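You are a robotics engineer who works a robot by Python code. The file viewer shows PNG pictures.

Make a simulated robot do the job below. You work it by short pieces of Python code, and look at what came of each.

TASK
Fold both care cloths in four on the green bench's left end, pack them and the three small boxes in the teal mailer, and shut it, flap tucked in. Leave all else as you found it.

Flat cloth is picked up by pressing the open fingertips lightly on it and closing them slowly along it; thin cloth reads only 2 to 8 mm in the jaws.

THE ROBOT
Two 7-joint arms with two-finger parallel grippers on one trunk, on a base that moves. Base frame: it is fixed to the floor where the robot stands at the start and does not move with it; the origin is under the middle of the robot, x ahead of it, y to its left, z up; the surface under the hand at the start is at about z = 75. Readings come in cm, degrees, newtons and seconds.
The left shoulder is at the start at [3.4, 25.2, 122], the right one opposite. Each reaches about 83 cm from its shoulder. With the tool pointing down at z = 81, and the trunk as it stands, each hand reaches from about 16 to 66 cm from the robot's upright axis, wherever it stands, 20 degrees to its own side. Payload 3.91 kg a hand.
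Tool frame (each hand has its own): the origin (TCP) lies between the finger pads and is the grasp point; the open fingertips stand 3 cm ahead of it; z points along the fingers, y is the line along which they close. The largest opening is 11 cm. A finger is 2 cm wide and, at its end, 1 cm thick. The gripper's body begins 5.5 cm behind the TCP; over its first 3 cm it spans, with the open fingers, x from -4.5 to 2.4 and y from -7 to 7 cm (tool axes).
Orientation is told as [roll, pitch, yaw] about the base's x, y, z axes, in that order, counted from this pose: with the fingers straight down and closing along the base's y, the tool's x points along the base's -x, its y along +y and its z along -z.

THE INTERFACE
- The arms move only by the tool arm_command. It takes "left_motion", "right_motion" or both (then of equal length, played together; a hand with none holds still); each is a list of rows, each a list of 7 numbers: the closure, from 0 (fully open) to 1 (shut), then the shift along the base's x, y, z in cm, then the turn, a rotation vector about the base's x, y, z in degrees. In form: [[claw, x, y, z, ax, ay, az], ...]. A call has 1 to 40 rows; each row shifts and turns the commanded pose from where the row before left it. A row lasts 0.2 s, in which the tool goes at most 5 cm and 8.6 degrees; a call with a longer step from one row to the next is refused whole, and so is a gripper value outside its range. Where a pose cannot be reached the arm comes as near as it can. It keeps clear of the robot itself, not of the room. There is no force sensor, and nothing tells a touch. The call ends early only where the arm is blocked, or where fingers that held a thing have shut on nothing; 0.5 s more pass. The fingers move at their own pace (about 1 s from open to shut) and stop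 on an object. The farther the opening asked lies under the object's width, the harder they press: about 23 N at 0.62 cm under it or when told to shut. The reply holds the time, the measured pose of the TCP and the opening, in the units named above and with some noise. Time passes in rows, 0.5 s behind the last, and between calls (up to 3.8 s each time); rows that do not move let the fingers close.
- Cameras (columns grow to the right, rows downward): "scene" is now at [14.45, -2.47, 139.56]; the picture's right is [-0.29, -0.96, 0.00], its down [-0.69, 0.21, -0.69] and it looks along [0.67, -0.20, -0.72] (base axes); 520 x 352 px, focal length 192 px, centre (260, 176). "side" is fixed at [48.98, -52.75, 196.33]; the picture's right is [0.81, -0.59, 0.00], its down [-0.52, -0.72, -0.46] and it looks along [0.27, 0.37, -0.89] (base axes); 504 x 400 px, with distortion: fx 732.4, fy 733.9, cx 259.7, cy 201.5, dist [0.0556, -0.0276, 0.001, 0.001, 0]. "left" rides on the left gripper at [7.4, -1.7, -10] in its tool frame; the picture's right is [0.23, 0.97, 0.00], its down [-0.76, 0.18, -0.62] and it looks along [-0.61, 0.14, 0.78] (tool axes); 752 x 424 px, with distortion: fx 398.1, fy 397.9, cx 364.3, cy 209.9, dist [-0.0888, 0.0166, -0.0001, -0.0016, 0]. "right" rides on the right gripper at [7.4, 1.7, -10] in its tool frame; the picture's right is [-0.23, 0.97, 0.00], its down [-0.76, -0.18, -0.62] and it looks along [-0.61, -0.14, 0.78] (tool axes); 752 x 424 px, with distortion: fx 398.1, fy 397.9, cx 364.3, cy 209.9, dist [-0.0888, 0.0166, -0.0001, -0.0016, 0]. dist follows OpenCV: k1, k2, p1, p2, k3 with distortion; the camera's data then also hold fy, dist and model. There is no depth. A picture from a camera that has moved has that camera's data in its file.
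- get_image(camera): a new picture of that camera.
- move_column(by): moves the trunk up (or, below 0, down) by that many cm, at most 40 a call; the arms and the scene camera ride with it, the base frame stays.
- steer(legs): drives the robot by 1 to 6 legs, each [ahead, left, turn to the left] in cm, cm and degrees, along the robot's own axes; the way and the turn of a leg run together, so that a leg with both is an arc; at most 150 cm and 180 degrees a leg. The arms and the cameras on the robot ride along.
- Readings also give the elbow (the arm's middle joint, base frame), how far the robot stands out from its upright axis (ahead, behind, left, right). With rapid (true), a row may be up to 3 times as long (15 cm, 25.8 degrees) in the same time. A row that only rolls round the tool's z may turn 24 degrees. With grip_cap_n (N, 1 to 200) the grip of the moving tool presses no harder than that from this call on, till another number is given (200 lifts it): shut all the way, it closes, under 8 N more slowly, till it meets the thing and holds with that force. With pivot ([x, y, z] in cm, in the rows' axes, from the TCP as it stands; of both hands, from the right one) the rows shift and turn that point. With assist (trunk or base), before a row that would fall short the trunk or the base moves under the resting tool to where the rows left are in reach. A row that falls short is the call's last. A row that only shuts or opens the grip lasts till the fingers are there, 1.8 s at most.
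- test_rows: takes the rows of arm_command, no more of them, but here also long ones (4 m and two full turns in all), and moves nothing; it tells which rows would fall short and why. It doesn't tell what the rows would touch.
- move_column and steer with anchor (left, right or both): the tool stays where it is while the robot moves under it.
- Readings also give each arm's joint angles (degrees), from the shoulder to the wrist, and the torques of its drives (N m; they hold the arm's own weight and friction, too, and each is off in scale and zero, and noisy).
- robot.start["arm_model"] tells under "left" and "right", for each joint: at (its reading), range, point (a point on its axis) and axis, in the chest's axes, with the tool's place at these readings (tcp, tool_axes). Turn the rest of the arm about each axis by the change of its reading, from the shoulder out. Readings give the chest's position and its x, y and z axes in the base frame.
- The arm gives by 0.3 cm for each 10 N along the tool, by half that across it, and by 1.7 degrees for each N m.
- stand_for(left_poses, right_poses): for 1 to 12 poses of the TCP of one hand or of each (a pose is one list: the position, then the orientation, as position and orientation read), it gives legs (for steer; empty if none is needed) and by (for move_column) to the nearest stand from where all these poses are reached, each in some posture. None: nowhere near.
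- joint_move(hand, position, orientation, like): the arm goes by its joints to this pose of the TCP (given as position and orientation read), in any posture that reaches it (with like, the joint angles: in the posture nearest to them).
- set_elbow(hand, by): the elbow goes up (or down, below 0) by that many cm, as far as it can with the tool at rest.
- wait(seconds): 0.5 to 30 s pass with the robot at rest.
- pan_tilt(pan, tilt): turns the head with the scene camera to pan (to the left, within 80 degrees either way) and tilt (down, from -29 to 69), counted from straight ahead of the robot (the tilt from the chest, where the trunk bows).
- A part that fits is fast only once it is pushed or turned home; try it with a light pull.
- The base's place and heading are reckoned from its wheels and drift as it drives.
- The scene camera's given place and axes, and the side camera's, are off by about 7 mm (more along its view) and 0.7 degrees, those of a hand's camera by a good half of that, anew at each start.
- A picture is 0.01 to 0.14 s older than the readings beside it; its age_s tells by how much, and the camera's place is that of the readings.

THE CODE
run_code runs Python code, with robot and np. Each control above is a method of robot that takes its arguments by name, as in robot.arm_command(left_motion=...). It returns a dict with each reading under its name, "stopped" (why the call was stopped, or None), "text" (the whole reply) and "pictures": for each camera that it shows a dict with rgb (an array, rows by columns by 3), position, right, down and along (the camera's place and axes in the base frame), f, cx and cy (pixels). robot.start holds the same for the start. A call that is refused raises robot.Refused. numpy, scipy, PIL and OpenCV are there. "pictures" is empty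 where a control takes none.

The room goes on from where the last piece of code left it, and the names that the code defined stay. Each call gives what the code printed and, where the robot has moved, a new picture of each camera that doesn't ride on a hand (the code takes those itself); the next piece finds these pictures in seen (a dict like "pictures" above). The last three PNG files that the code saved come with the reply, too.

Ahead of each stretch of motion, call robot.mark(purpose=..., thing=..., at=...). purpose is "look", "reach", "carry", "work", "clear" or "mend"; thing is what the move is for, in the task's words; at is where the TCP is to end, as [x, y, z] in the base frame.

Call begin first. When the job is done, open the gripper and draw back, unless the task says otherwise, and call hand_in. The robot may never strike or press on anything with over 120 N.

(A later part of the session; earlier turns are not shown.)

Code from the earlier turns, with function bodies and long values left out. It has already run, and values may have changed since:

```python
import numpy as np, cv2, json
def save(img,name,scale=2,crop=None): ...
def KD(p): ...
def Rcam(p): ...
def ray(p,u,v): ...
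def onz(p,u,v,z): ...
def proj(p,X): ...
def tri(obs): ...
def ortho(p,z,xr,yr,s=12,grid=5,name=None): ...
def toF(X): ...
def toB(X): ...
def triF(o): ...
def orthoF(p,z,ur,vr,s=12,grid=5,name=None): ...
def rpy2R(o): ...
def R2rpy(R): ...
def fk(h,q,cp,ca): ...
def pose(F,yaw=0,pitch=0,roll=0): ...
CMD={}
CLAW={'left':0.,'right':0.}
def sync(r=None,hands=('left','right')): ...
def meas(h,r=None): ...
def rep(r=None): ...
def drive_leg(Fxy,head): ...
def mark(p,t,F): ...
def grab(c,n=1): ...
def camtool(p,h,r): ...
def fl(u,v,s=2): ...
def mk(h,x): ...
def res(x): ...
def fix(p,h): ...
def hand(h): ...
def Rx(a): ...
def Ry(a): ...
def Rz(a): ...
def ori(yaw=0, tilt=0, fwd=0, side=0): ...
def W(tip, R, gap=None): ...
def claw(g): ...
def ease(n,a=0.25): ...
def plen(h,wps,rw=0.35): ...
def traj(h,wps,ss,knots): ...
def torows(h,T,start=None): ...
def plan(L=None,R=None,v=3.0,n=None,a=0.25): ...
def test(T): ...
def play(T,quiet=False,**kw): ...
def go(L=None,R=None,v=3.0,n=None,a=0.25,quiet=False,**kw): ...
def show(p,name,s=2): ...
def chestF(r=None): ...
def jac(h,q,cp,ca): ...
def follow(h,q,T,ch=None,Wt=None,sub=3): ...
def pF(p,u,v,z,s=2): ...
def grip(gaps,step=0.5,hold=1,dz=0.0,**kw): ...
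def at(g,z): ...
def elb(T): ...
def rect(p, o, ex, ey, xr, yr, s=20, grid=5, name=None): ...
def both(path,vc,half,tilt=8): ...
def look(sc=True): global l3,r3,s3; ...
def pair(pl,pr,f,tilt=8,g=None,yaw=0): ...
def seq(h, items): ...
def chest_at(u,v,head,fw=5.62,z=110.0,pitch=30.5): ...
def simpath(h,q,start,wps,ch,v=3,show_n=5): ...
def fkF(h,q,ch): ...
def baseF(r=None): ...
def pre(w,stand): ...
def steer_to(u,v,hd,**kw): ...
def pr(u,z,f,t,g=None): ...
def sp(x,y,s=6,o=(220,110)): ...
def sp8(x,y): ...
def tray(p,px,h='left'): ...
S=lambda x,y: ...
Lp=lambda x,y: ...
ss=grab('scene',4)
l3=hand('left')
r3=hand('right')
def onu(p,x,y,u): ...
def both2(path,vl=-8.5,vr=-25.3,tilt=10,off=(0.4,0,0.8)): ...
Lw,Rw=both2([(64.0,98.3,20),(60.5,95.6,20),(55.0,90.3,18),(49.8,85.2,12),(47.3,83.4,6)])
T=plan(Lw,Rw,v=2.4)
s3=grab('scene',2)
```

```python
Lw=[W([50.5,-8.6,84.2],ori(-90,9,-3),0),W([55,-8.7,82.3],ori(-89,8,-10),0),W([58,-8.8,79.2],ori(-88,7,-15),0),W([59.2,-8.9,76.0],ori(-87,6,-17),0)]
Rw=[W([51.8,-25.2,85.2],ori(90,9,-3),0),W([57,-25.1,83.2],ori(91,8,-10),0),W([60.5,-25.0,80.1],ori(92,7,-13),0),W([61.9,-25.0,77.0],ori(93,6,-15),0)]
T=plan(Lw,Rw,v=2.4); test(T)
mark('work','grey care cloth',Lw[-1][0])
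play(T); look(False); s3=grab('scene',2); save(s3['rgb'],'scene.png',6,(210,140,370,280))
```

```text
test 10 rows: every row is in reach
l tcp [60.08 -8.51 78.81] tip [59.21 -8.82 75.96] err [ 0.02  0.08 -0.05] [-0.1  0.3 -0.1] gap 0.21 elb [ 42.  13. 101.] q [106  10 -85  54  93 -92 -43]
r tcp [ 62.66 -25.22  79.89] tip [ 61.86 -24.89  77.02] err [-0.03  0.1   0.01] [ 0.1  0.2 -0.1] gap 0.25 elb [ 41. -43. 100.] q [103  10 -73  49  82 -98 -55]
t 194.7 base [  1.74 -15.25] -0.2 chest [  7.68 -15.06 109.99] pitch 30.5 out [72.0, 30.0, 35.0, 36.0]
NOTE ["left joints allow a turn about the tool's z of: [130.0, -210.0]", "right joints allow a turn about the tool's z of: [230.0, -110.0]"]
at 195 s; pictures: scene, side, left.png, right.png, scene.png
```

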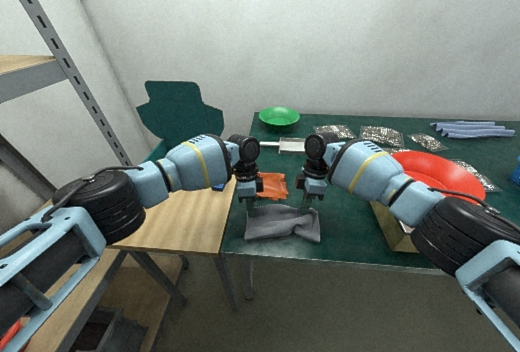

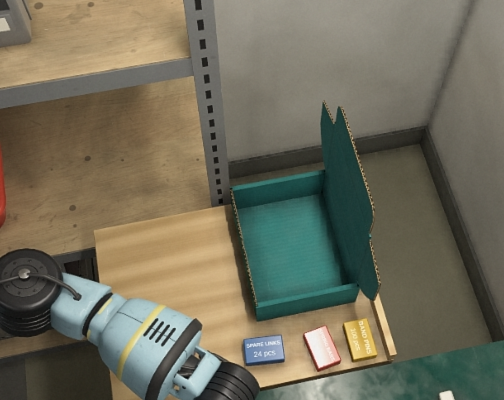

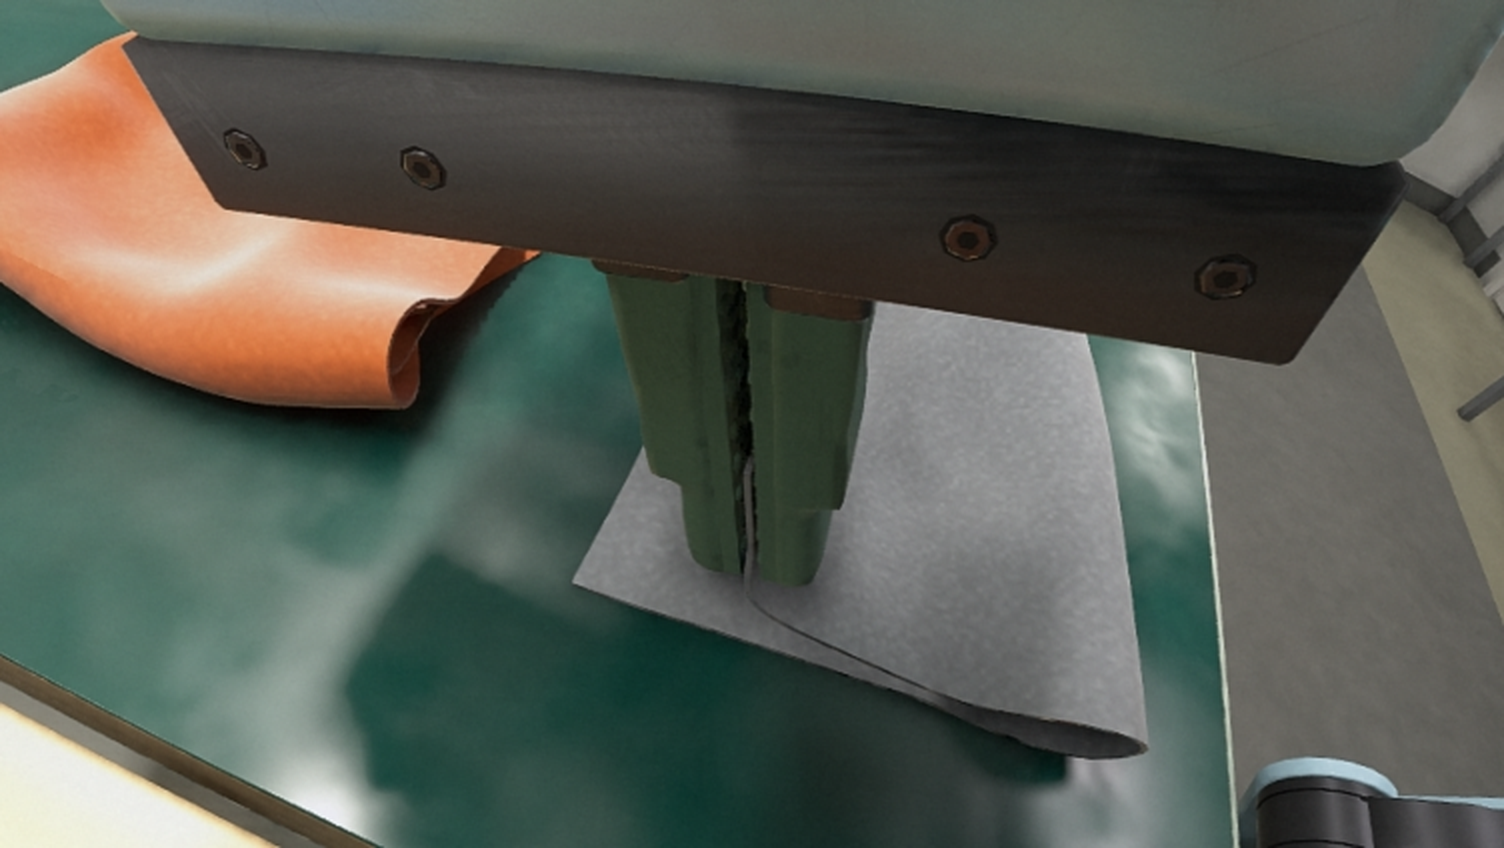

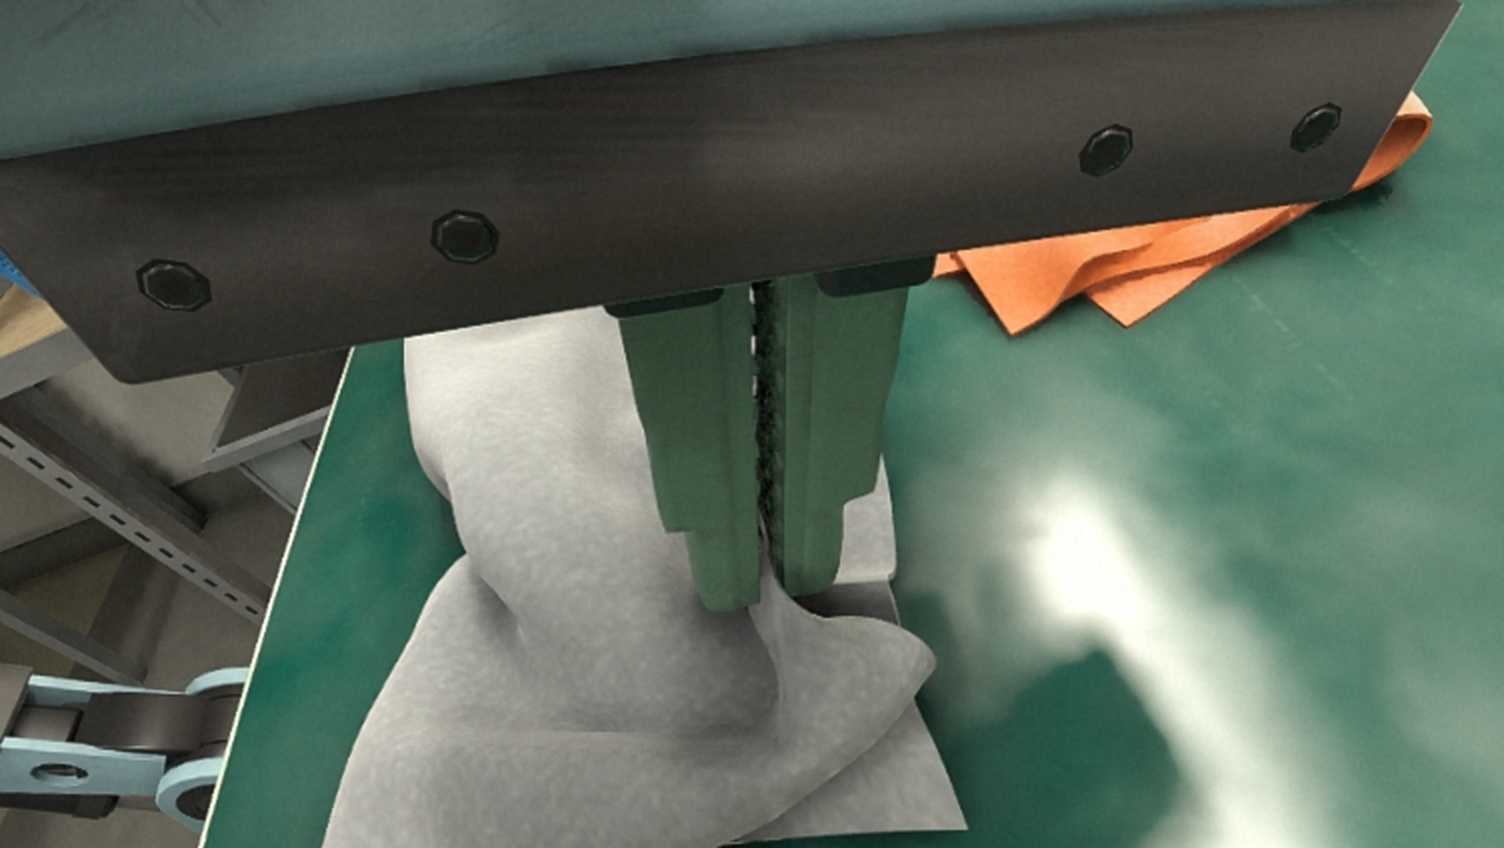

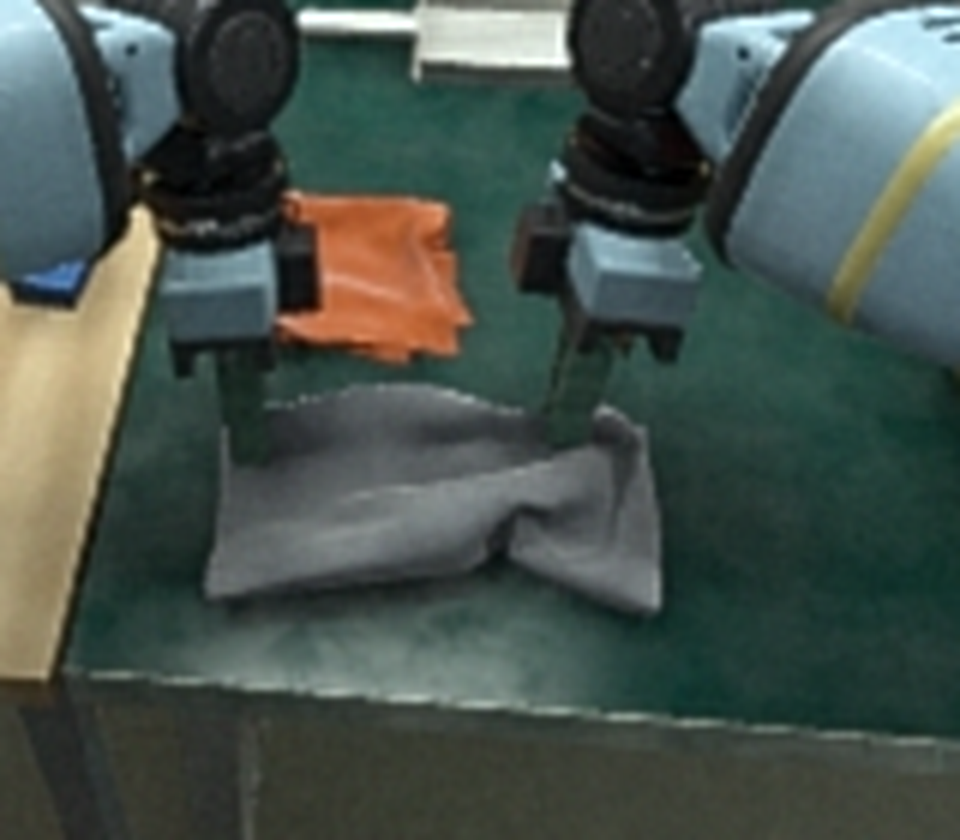

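```python
Lw=[W([59.8,-9.2,78.0],ori(-87,4,-15),0),W([60.4,-9.6,78.3],ori(-87,3,-14),0),W([59.2,-9.1,75.8],ori(-87,3,-17),0)]
Rw=[W([62.4,-25.5,81.3],ori(93,-6,-6),0),W([64.0,-26.3,81.0],ori(95,-10,0),0),W([62.4,-26.2,77.2],ori(95,-4,-4),0)]
T=plan(Lw,Rw,n=9); test(T)
mark('mend','grey care cloth',Rw[-1][0])
play(T); look(False); s3=grab('scene',2); save(s3['rgb'],'scene.png',6,(210,140,370,280))
```

```text
test 9 rows: every row is in reach
l tcp [60.08 -9.   78.59] tip [59.21 -9.15 75.72] err [ 0.01 -0.06 -0.08] [ 0.1  0.  -0.1] gap 0.21 elb [ 42.  11. 101.] q [107   7 -88  51  93 -92 -43]
r tcp [ 62.57 -25.86  80.24] tip [ 62.37 -26.06  77.25] err [-0.02  0.14  0.05] [0.1 0.2 0.1] gap 0.25 elb [ 41. -45. 100.] q [104  14 -78  64  73 -95 -47]
t 197.0 base [  1.75 -15.25] -0.2 chest [  7.68 -15.07 110.09] pitch 30.4 out [70.0, 30.0, 33.0, 38.0]
NOTE ["left joints allow a turn about the tool's z of: [130.0, -210.0]", "right joints allow a turn about the tool's z of: [230.0, -120.0]"]
at 197 s; pictures: scene, side, left.png, right.png, scene.png
```

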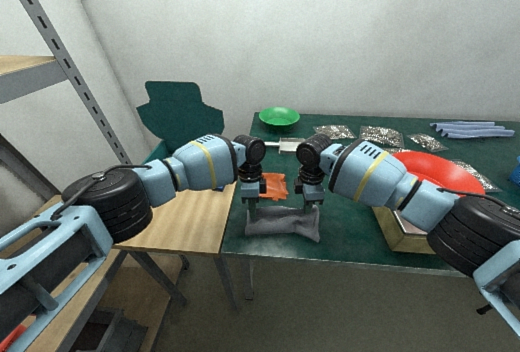

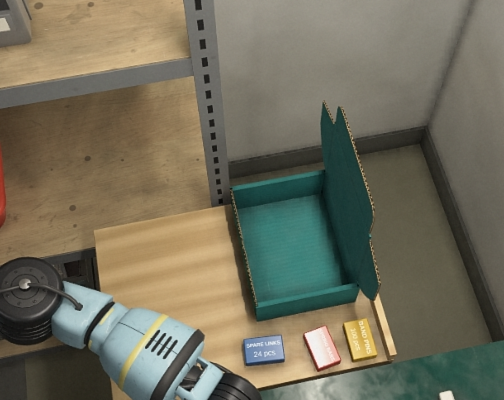

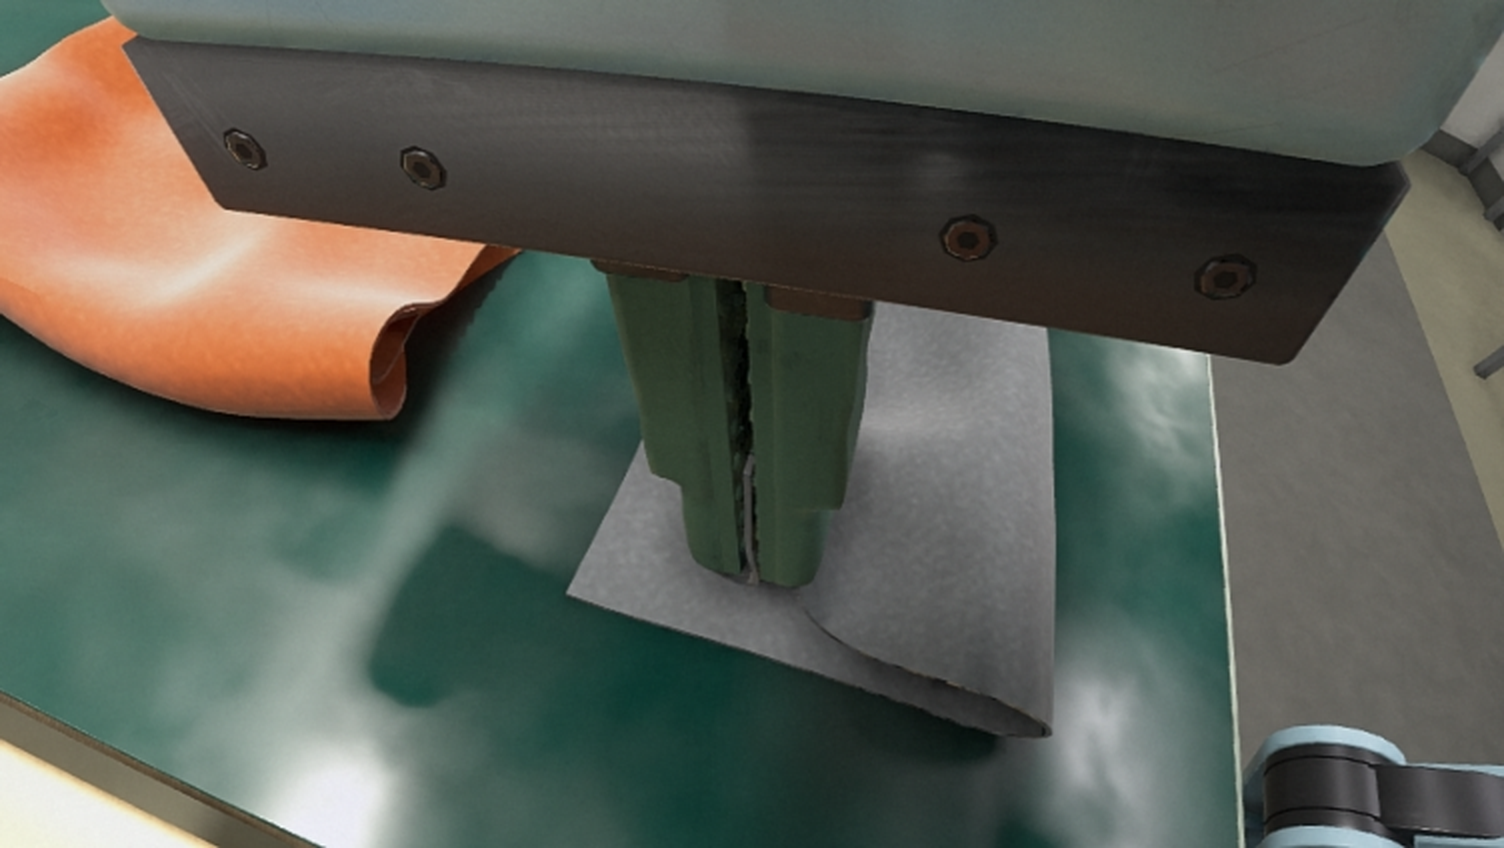

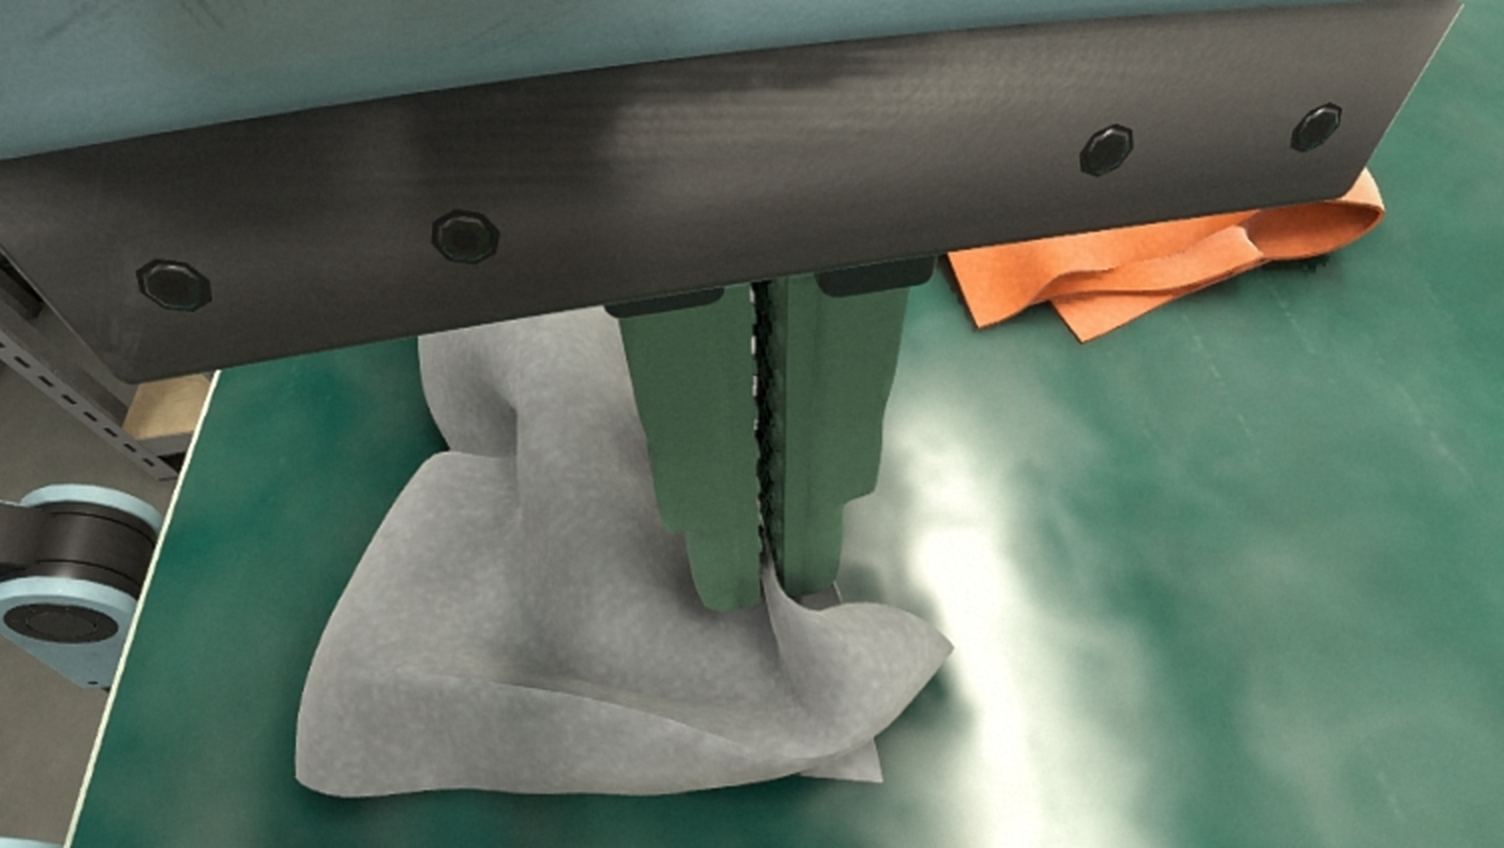

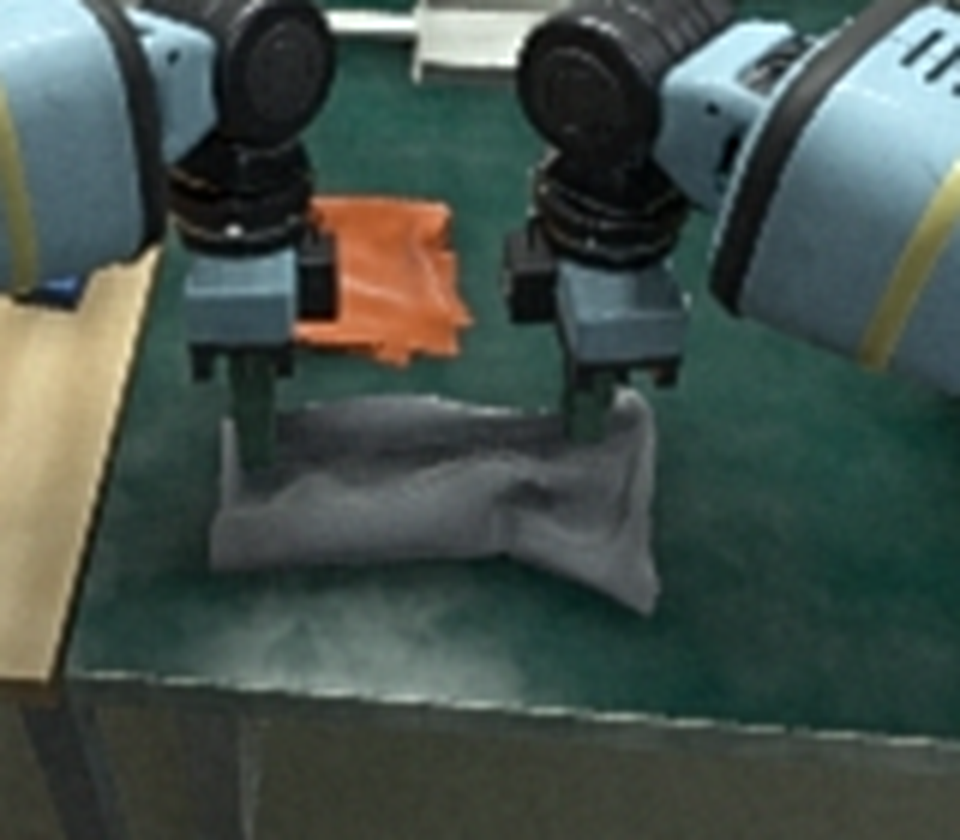

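```python
print(triF([(l3,*fl(1050,733)),(s3,*(np.array(sp(213,567,6,(210,140)))+[0.3,4.0]))]),triF([(r3,*fl(297,775)),(s3,*(np.array(sp(652,612,6,(210,140)))+[1.5,2.5]))]))
Lw=[W([59.0,-9.1,76.2],ori(-87,3,-15),3.5),W([58.0,-8.9,80.3],ori(-88,4,-8),3.5),W([54.0,-8.5,80.5],ori(-90,5,0),2.0)]
Rw=[W([62.3,-26.2,77.5],ori(95,-4,-4),3.5),W([61,-26.8,81.3],ori(93,0,-2),3.5),W([54.0,-28.6,81.0],ori(90,5,0),2.0)]
mark('clear','grey care cloth',Lw[-1][0])
TL=seq('left',[([59.0,-9.1,76.1],ori(-87,3,-15),3.5,3)]); TR=seq('right',[([62.3,-26.2,77.4],ori(95,-4,-4),3.5,3)])
sv=dict(CMD); sc=dict(CLAW)
for h,t in(('left',TL),('right',TR)): CMD[h]=t[-1][:2]; CLAW[h]=t[-1][2]
T=plan(Lw[1:],Rw[1:],v=2.6); CMD.update(sv); CLAW.update(sc)
play({'left':TL+T['left'],'right':TR+T['right']}); look(False); s3=grab('scene',2); save(s3['rgb'],'scene.png',6,(210,140,370,280))
```

```text
(array([52.83, -7.58, 75.57]), [0.05, 0.05]) (array([ 52.97, -28.68,  75.41]), [0.24, 0.24])
l tcp [53.98 -8.13 83.46] tip [53.98 -8.4  80.47] err [-0.02  0.11 -0.03] [-0.2 -0.  -0. ] gap 1.93 elb [ 40.  21. 104.] q [111  25 -89  94  83 -83 -20]
r tcp [ 53.98 -28.78  84.07] tip [ 53.98 -28.52  81.08] err [-0.02  0.08  0.08] [-0.1  0.  -0.1] gap 1.93 elb [ 37. -56.  99.] q [100  33 -73  99  76 -94 -27]
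t 199.3 base [  1.75 -15.25] -0.2 chest [  7.67 -15.06 110.02] pitch 30.5 out [58.0, 30.0, 43.0, 48.0]
NOTE ["left joints allow a turn about the tool's z of: [150.0, -190.0]", "right joints allow a turn about the tool's z of: [210.0, -140.0]"]
at 199 s; pictures: scene, side, left.png, right.png, scene.png
```

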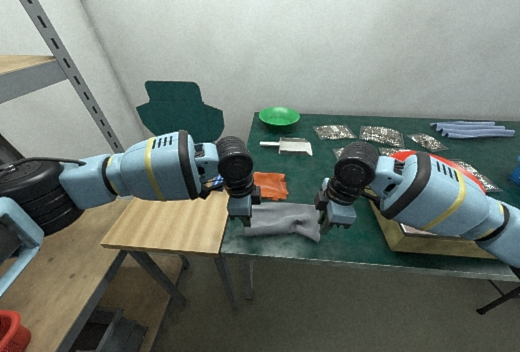

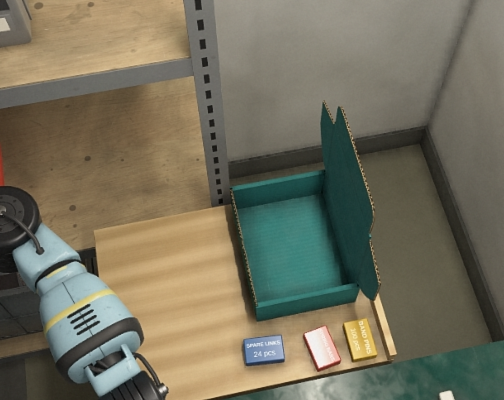

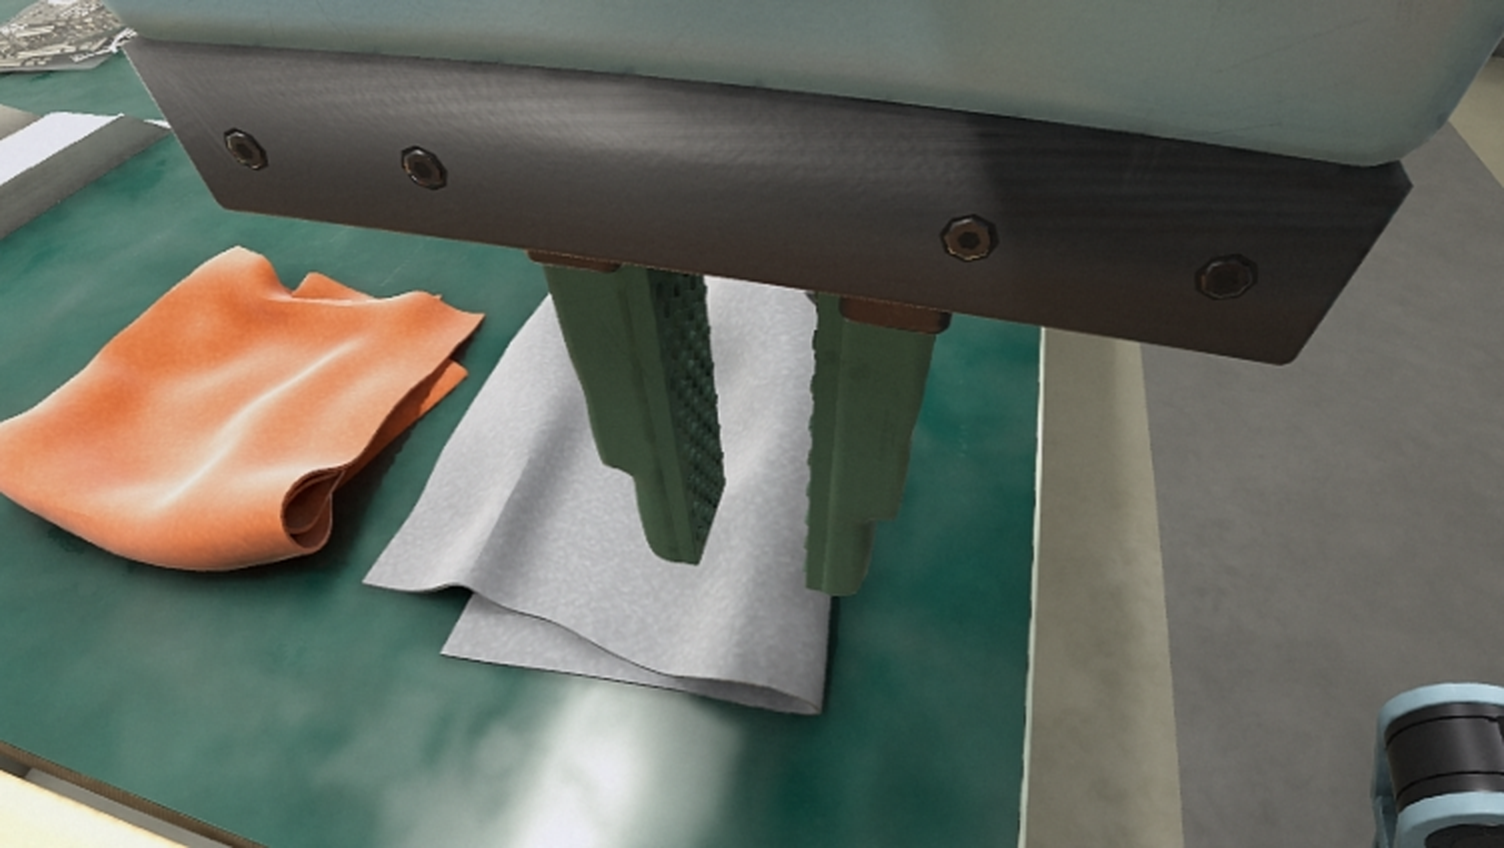

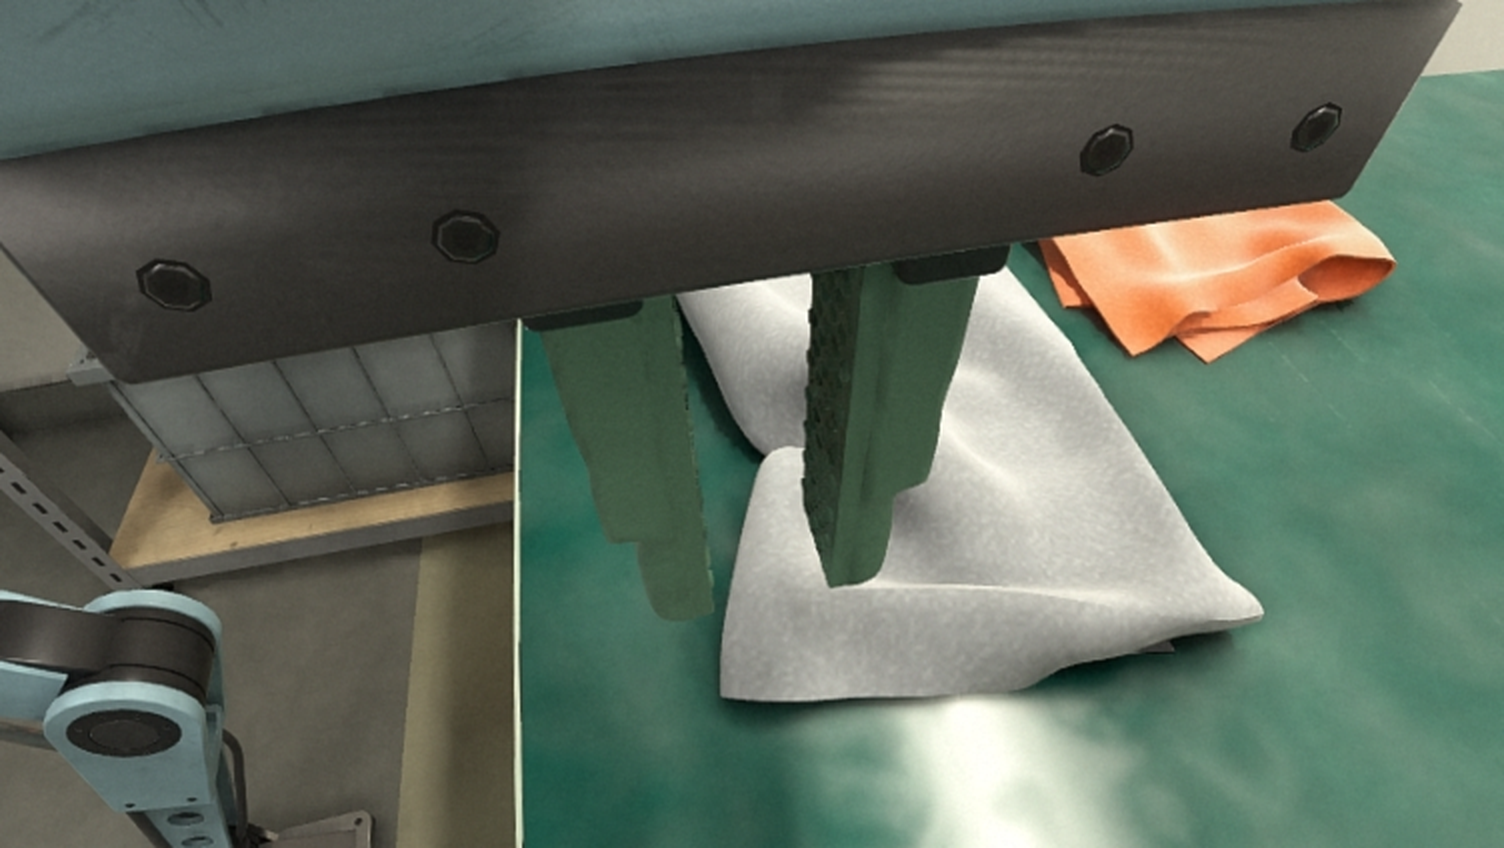

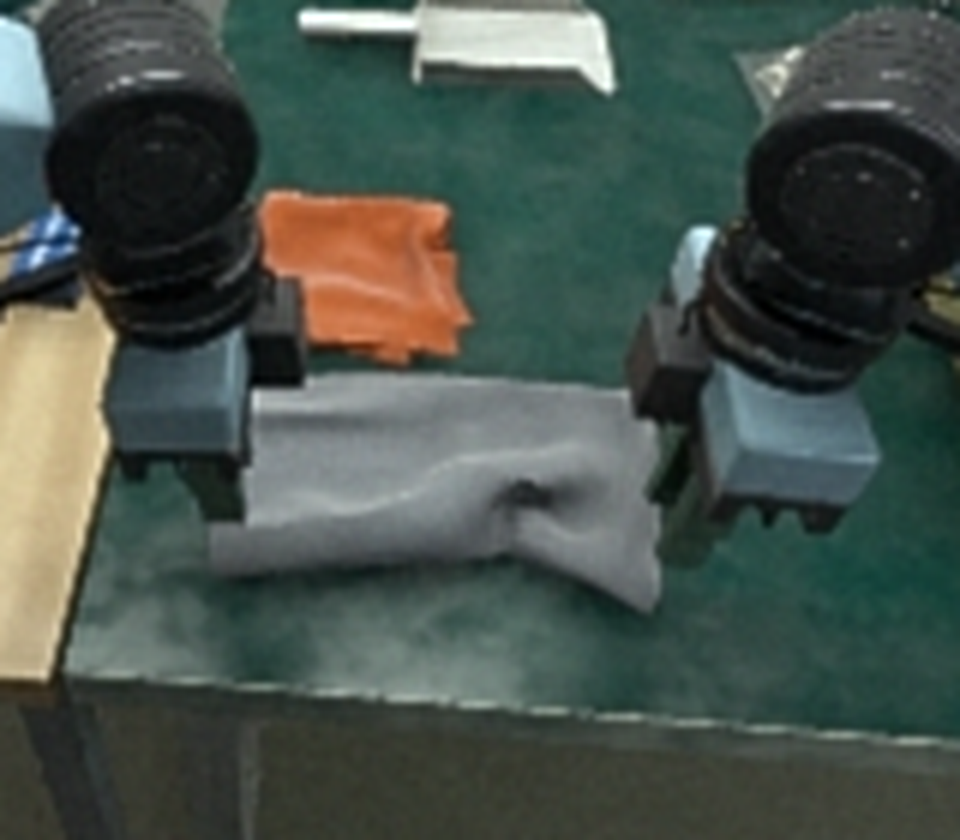

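```python
rr=fix(grab('right',3),'right')
print('B',pF(l3,363,582,75.05).round(1),'C',pF(l3,441,655,75.0).round(1),'foldL',pF(l3,822,710,75.4).round(1),'top edge',pF(l3,660,672,75.3).round(1),pF(l3,560,625,75.6).round(1))
print('A',pF(r3,1262,612,76.0).round(1),'D',pF(r3,1174,651,75.45).round(1),'foldR',pF(r3,722,697,75.8).round(1),'edge',pF(r3,900,697,75.5).round(1),pF(r3,1030,688,75.5).round(1),'kink',pF(r3,768,455,76.2).round(1),'far',pF(r3,1080,352,75.6).round(1),pF(r3,1200,550,75.6).round(1))
a=rr['rgb'][::-1,::-1].astype(float)[200:380,340:660]; save(np.clip((a-40)*1.3,0,255).astype(np.uint8),'right.png',4.5)
```

```text
B [65. -8. 75.] C [61.9 -6.7 75. ] foldL [52.4 -7.4 75.4] top edge [56.4 -7.5 75.3] [59.1 -7.9 75.6]
A [ 66.2 -29.9  76. ] D [ 63.9 -30.   75.4] foldR [ 53.  -28.7  75.8] edge [ 57.  -29.5  75.5] [ 60.  -30.   75.5] kink [ 55.5 -22.1  76.2] far [ 66.7 -19.6  75.6] [ 66.1 -27.6  75.6]
at 199 s; pictures: right.png
```

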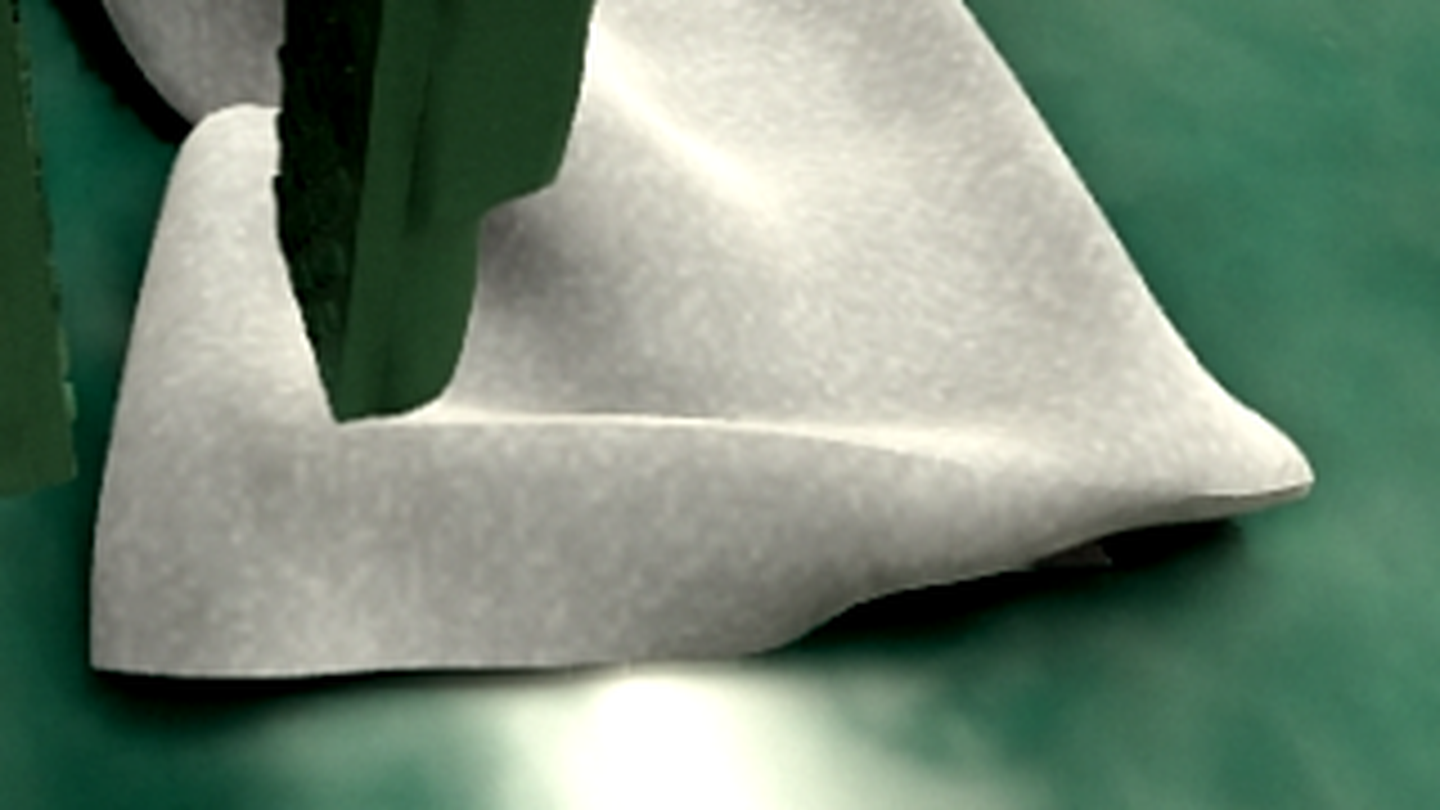

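```python
mark('work','grey care cloth',[52.8,-8.3,78])
TL=seq('left',[([55.9,-9.1,77.3],ori(-90,4),1.3,2),([55.9,-9.1,74.95],ori(-90,4),1.3,3),([52.9,-8.6,74.95],ori(-90,4),1.3,5)])
TR=seq('right',[([56.2,-28.0,77.8],ori(88,4),1.3,2),([56.2,-28.0,75.35],ori(88,4),1.3,3),([53.6,-30.6,75.35],ori(92,4),1.3,5)])
play({'left':TL,'right':TR}); look(False); s3=grab('scene',2); save(s3['rgb'],'scene.png',6,(210,140,370,280))
```

```text
l tcp [52.98 -8.34 77.97] tip [52.97 -8.54 74.98] err [0.08 0.05 0.03] [0.1 0.1 0.1] gap 1.32 elb [ 40.  21. 101.] q [107  24 -92  93  78 -79 -20]
r tcp [ 53.58 -30.74  78.45] tip [ 53.58 -30.53  75.46] err [-0.02  0.07  0.11] [ 0.1  0.  -0.1] gap 1.32 elb [ 36. -57.  98.] q [ 96  36 -76  98  72 -88 -32]
t 202.1 base [  1.74 -15.25] -0.2 chest [  7.65 -15.06 110.07] pitch 30.4 out [57.0, 30.0, 42.0, 49.0]
NOTE ["left joints allow a turn about the tool's z of: [150.0, -210.0]", "right joints allow a turn about the tool's z of: [220.0, -140.0]"]
at 202 s; pictures: scene, side, left.png, right.png, scene.png
```

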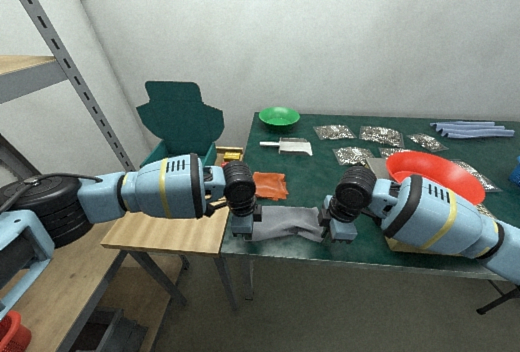

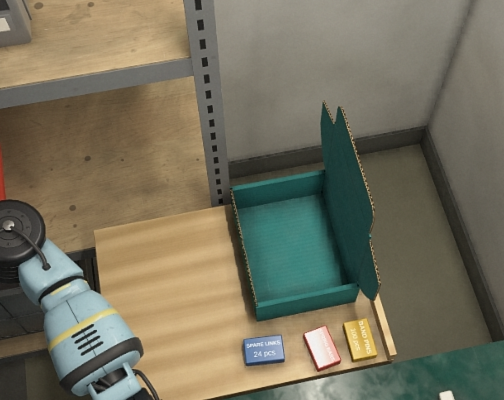

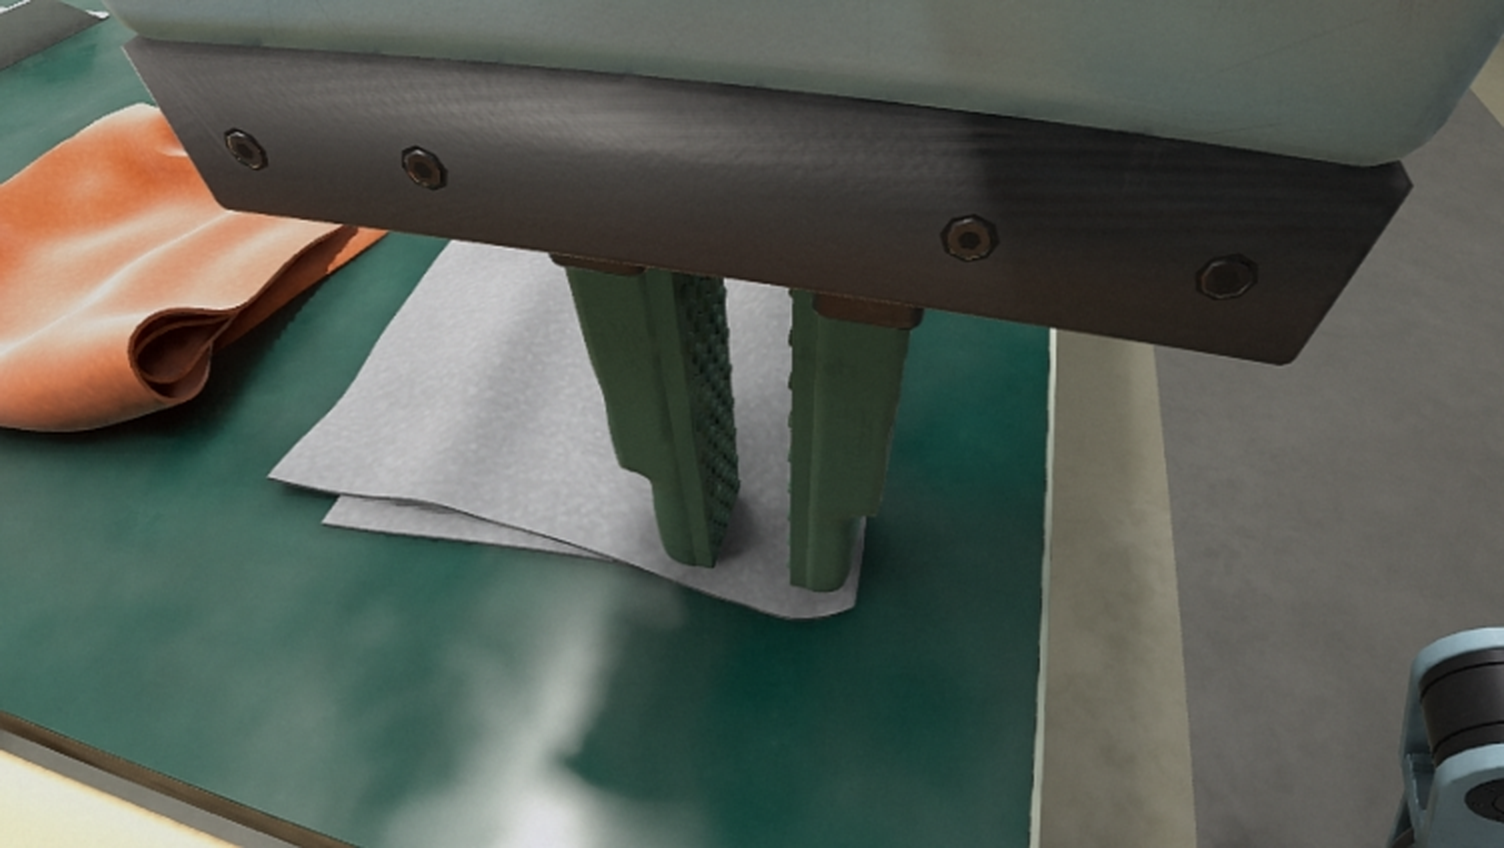

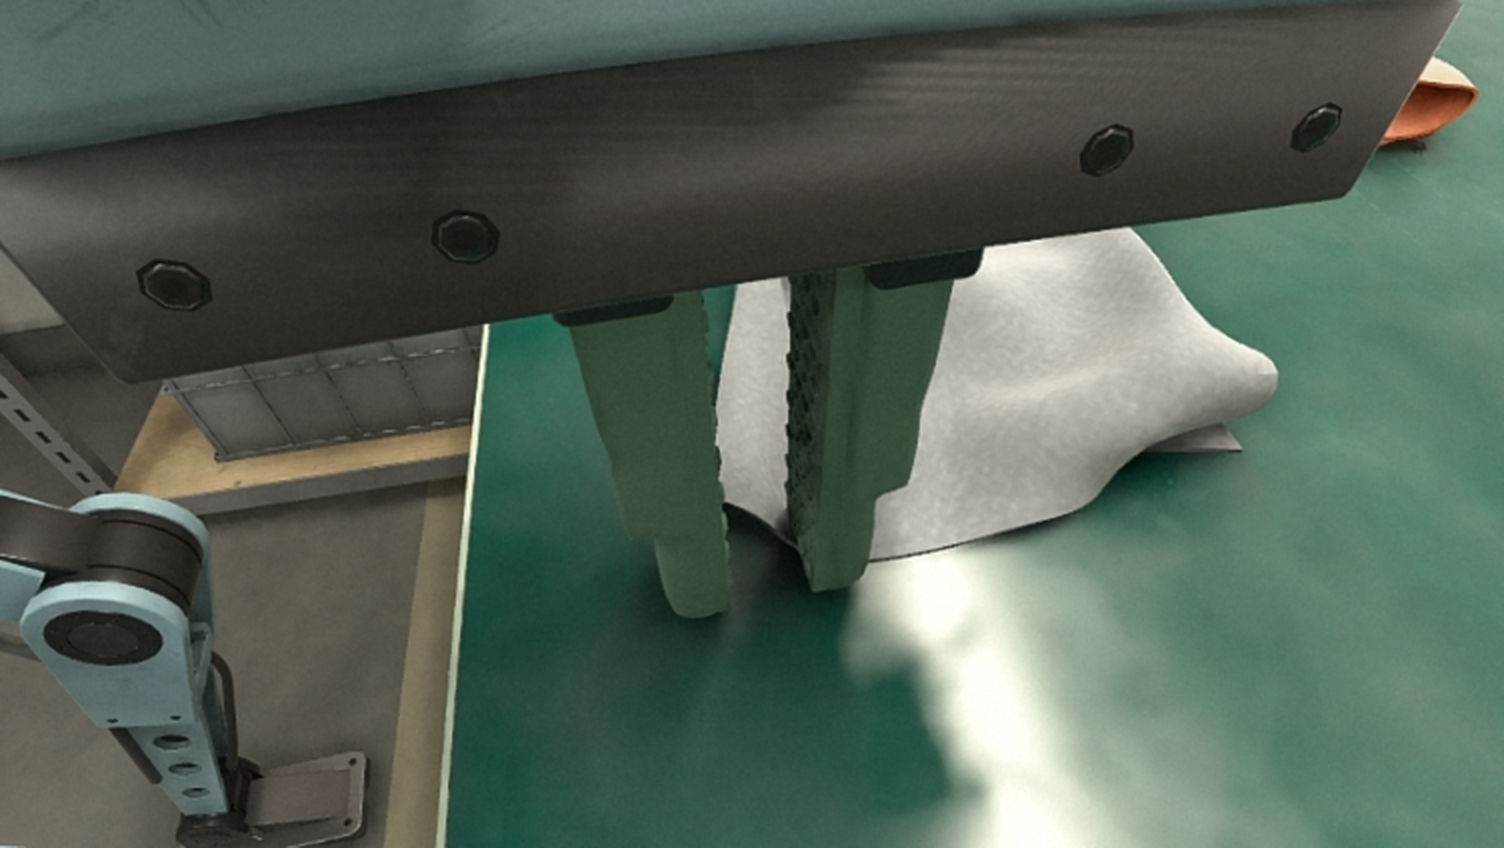

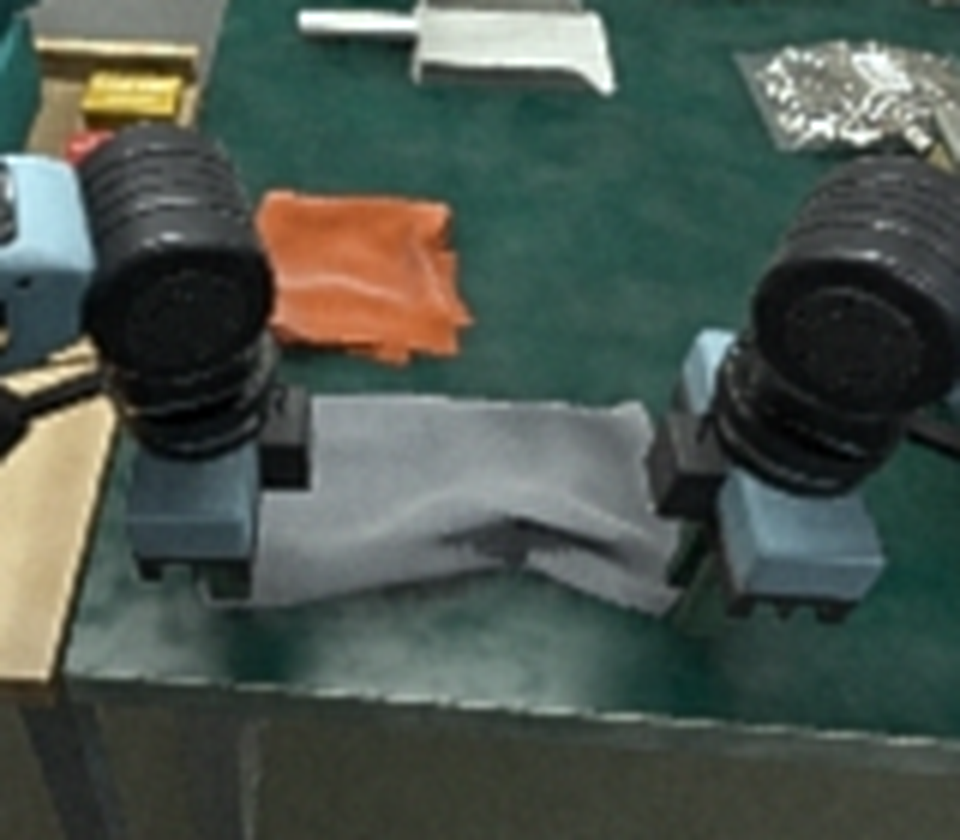

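```python
print('B',pF(l3,268,476,75.0).round(1),'C',pF(l3,323,523,74.9).round(1),'cross',pF(l3,612,559,74.9).round(1),'top',pF(l3,500,519,75.1).round(1),'bot',pF(l3,500,546,74.9).round(1),'fold',pF(l3,855,606,75.1).round(1))
Lw=[W([53.3,-8.6,77.8],ori(-86,4),1.5),W([55.5,-9.0,80],ori(-45,2),4.0),W([57.3,-9.6,77.6],ori(2,0,0,-2.5),6.0)]
Rw=[W([53.6,-30.8,78.3],ori(92,5),1.3),W([54,-34,82],ori(92,15),2.5),W([55,-37,84.5],ori(92,24),3.5)]
T=plan(Lw,Rw,v=3.0); test(T); elb(T)
```

```text
B [63.5 -7.4 75. ] C [61.7 -6.7 74.9] cross [55.7 -7.3 74.9] top [58.1 -7.5 75.1] bot [57.9 -7.1 74.9] fold [51.  -7.3 75.1]
test 15 rows: every row is in reach
l 0 elb [ 40.  21. 102.] wr [53. -7. 98.] q [107.  24. -92.  94.  79. -80. -18.] e 0.0
l 2 elb [ 40.  21. 103.] wr [ 53.  -7. 100.] q [109.  24. -90.  94.  80. -82. -11.] e 0.0
l 5 elb [ 41.  20. 103.] wr [ 54.  -8. 102.] q [110.  22. -89.  91.  80. -85.  11.] e 0.0
l 7 elb [ 41.  19. 103.] wr [ 55.  -8. 102.] q [110.  21. -88.  89.  80. -86.  26.] e 0.0
l 9 elb [ 41.  18. 103.] wr [ 56.  -9. 102.] q [109.  20. -87.  86.  80. -87.  40.] e 0.0
l 12 elb [ 41.  18. 102.] wr [ 57.  -9. 100.] q [107.  18. -86.  83.  79. -86.  60.] e 0.0
l 14 elb [ 41.  18. 101.] wr [ 57.  -9. 100.] q [107.  18. -86.  82.  78. -86.  66.] e 0.0
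r 0 elb [ 36. -57.  98.] wr [ 54. -32.  98.] q [ 96.  36. -76.  99.  73. -89. -32.] e 0.0
r 2 elb [ 36. -58.  99.] wr [ 54. -33. 101.] q [ 98.  37. -74. 100.  76. -90. -32.] e 0.0
r 5 elb [ 34. -61. 100.] wr [ 54. -37. 103.] q [ 97.  43. -70. 102.  81. -88. -37.] e 0.0
r 7 elb [ 33. -62. 100.] wr [ 54. -40. 103.] q [ 97.  46. -67. 101.  85. -86. -40.] e 0.0
r 9 elb [ 32. -63. 100.] wr [ 55. -42. 104.] q [ 96.  48. -65. 101.  88. -85. -43.] e 0.0
r 12 elb [ 31. -64. 100.] wr [ 55. -45. 105.] q [ 95.  50. -63.  99.  92. -84. -48.] e 0.0
r 14 elb [ 31. -64. 100.] wr [ 55. -46. 105.] q [ 95.  51. -62.  98.  93. -84. -49.] e 0.0
at 202 s; pictures: scene, side
```

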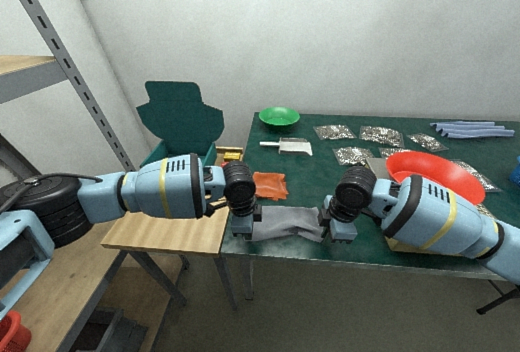

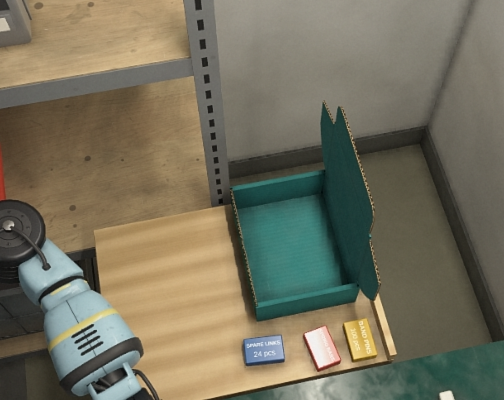

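```python
Rw=[W([53.6,-30.8,78.3],ori(92,5),1.3),W([52.5,-33,83],ori(92,12),2.5),W([52,-35,86.5],ori(92,17),3.5)]
mark('reach','grey care cloth',Lw[-1][0])
go(Lw,Rw,v=3.0); look(False); orthoF(l3,75.0,(48,68),(-22,-2),s=45,grid=1,name='o.png')
```

```text
l tcp [57.33 -9.41 80.6 ] tip [57.32 -9.55 77.6 ] err [0.03 0.06 0.  ] [-0.1  0.1  0.1] gap 6.03 elb [ 41.  18. 101.] q [106  18 -85  82  78 -86  65]
r tcp [ 52.09 -35.79  89.41] tip [ 52.05 -34.91  86.54] err [0.06 0.09 0.04] [-0.   0.2 -0. ] gap 3.53 elb [ 32. -64. 101.] q [ 98  49 -63 107  89 -90 -38]
t 205.4 base [  1.75 -15.25] -0.2 chest [  7.66 -15.04 110.04] pitch 30.5 out [61.0, 30.0, 39.0, 56.0]
NOTE ["left joints allow a turn about the tool's z of: [230.0, -110.0]", "right joints allow a turn about the tool's z of: [210.0, -130.0]"]
at 205 s; pictures: scene, side, left.png, right.png, o.png
```

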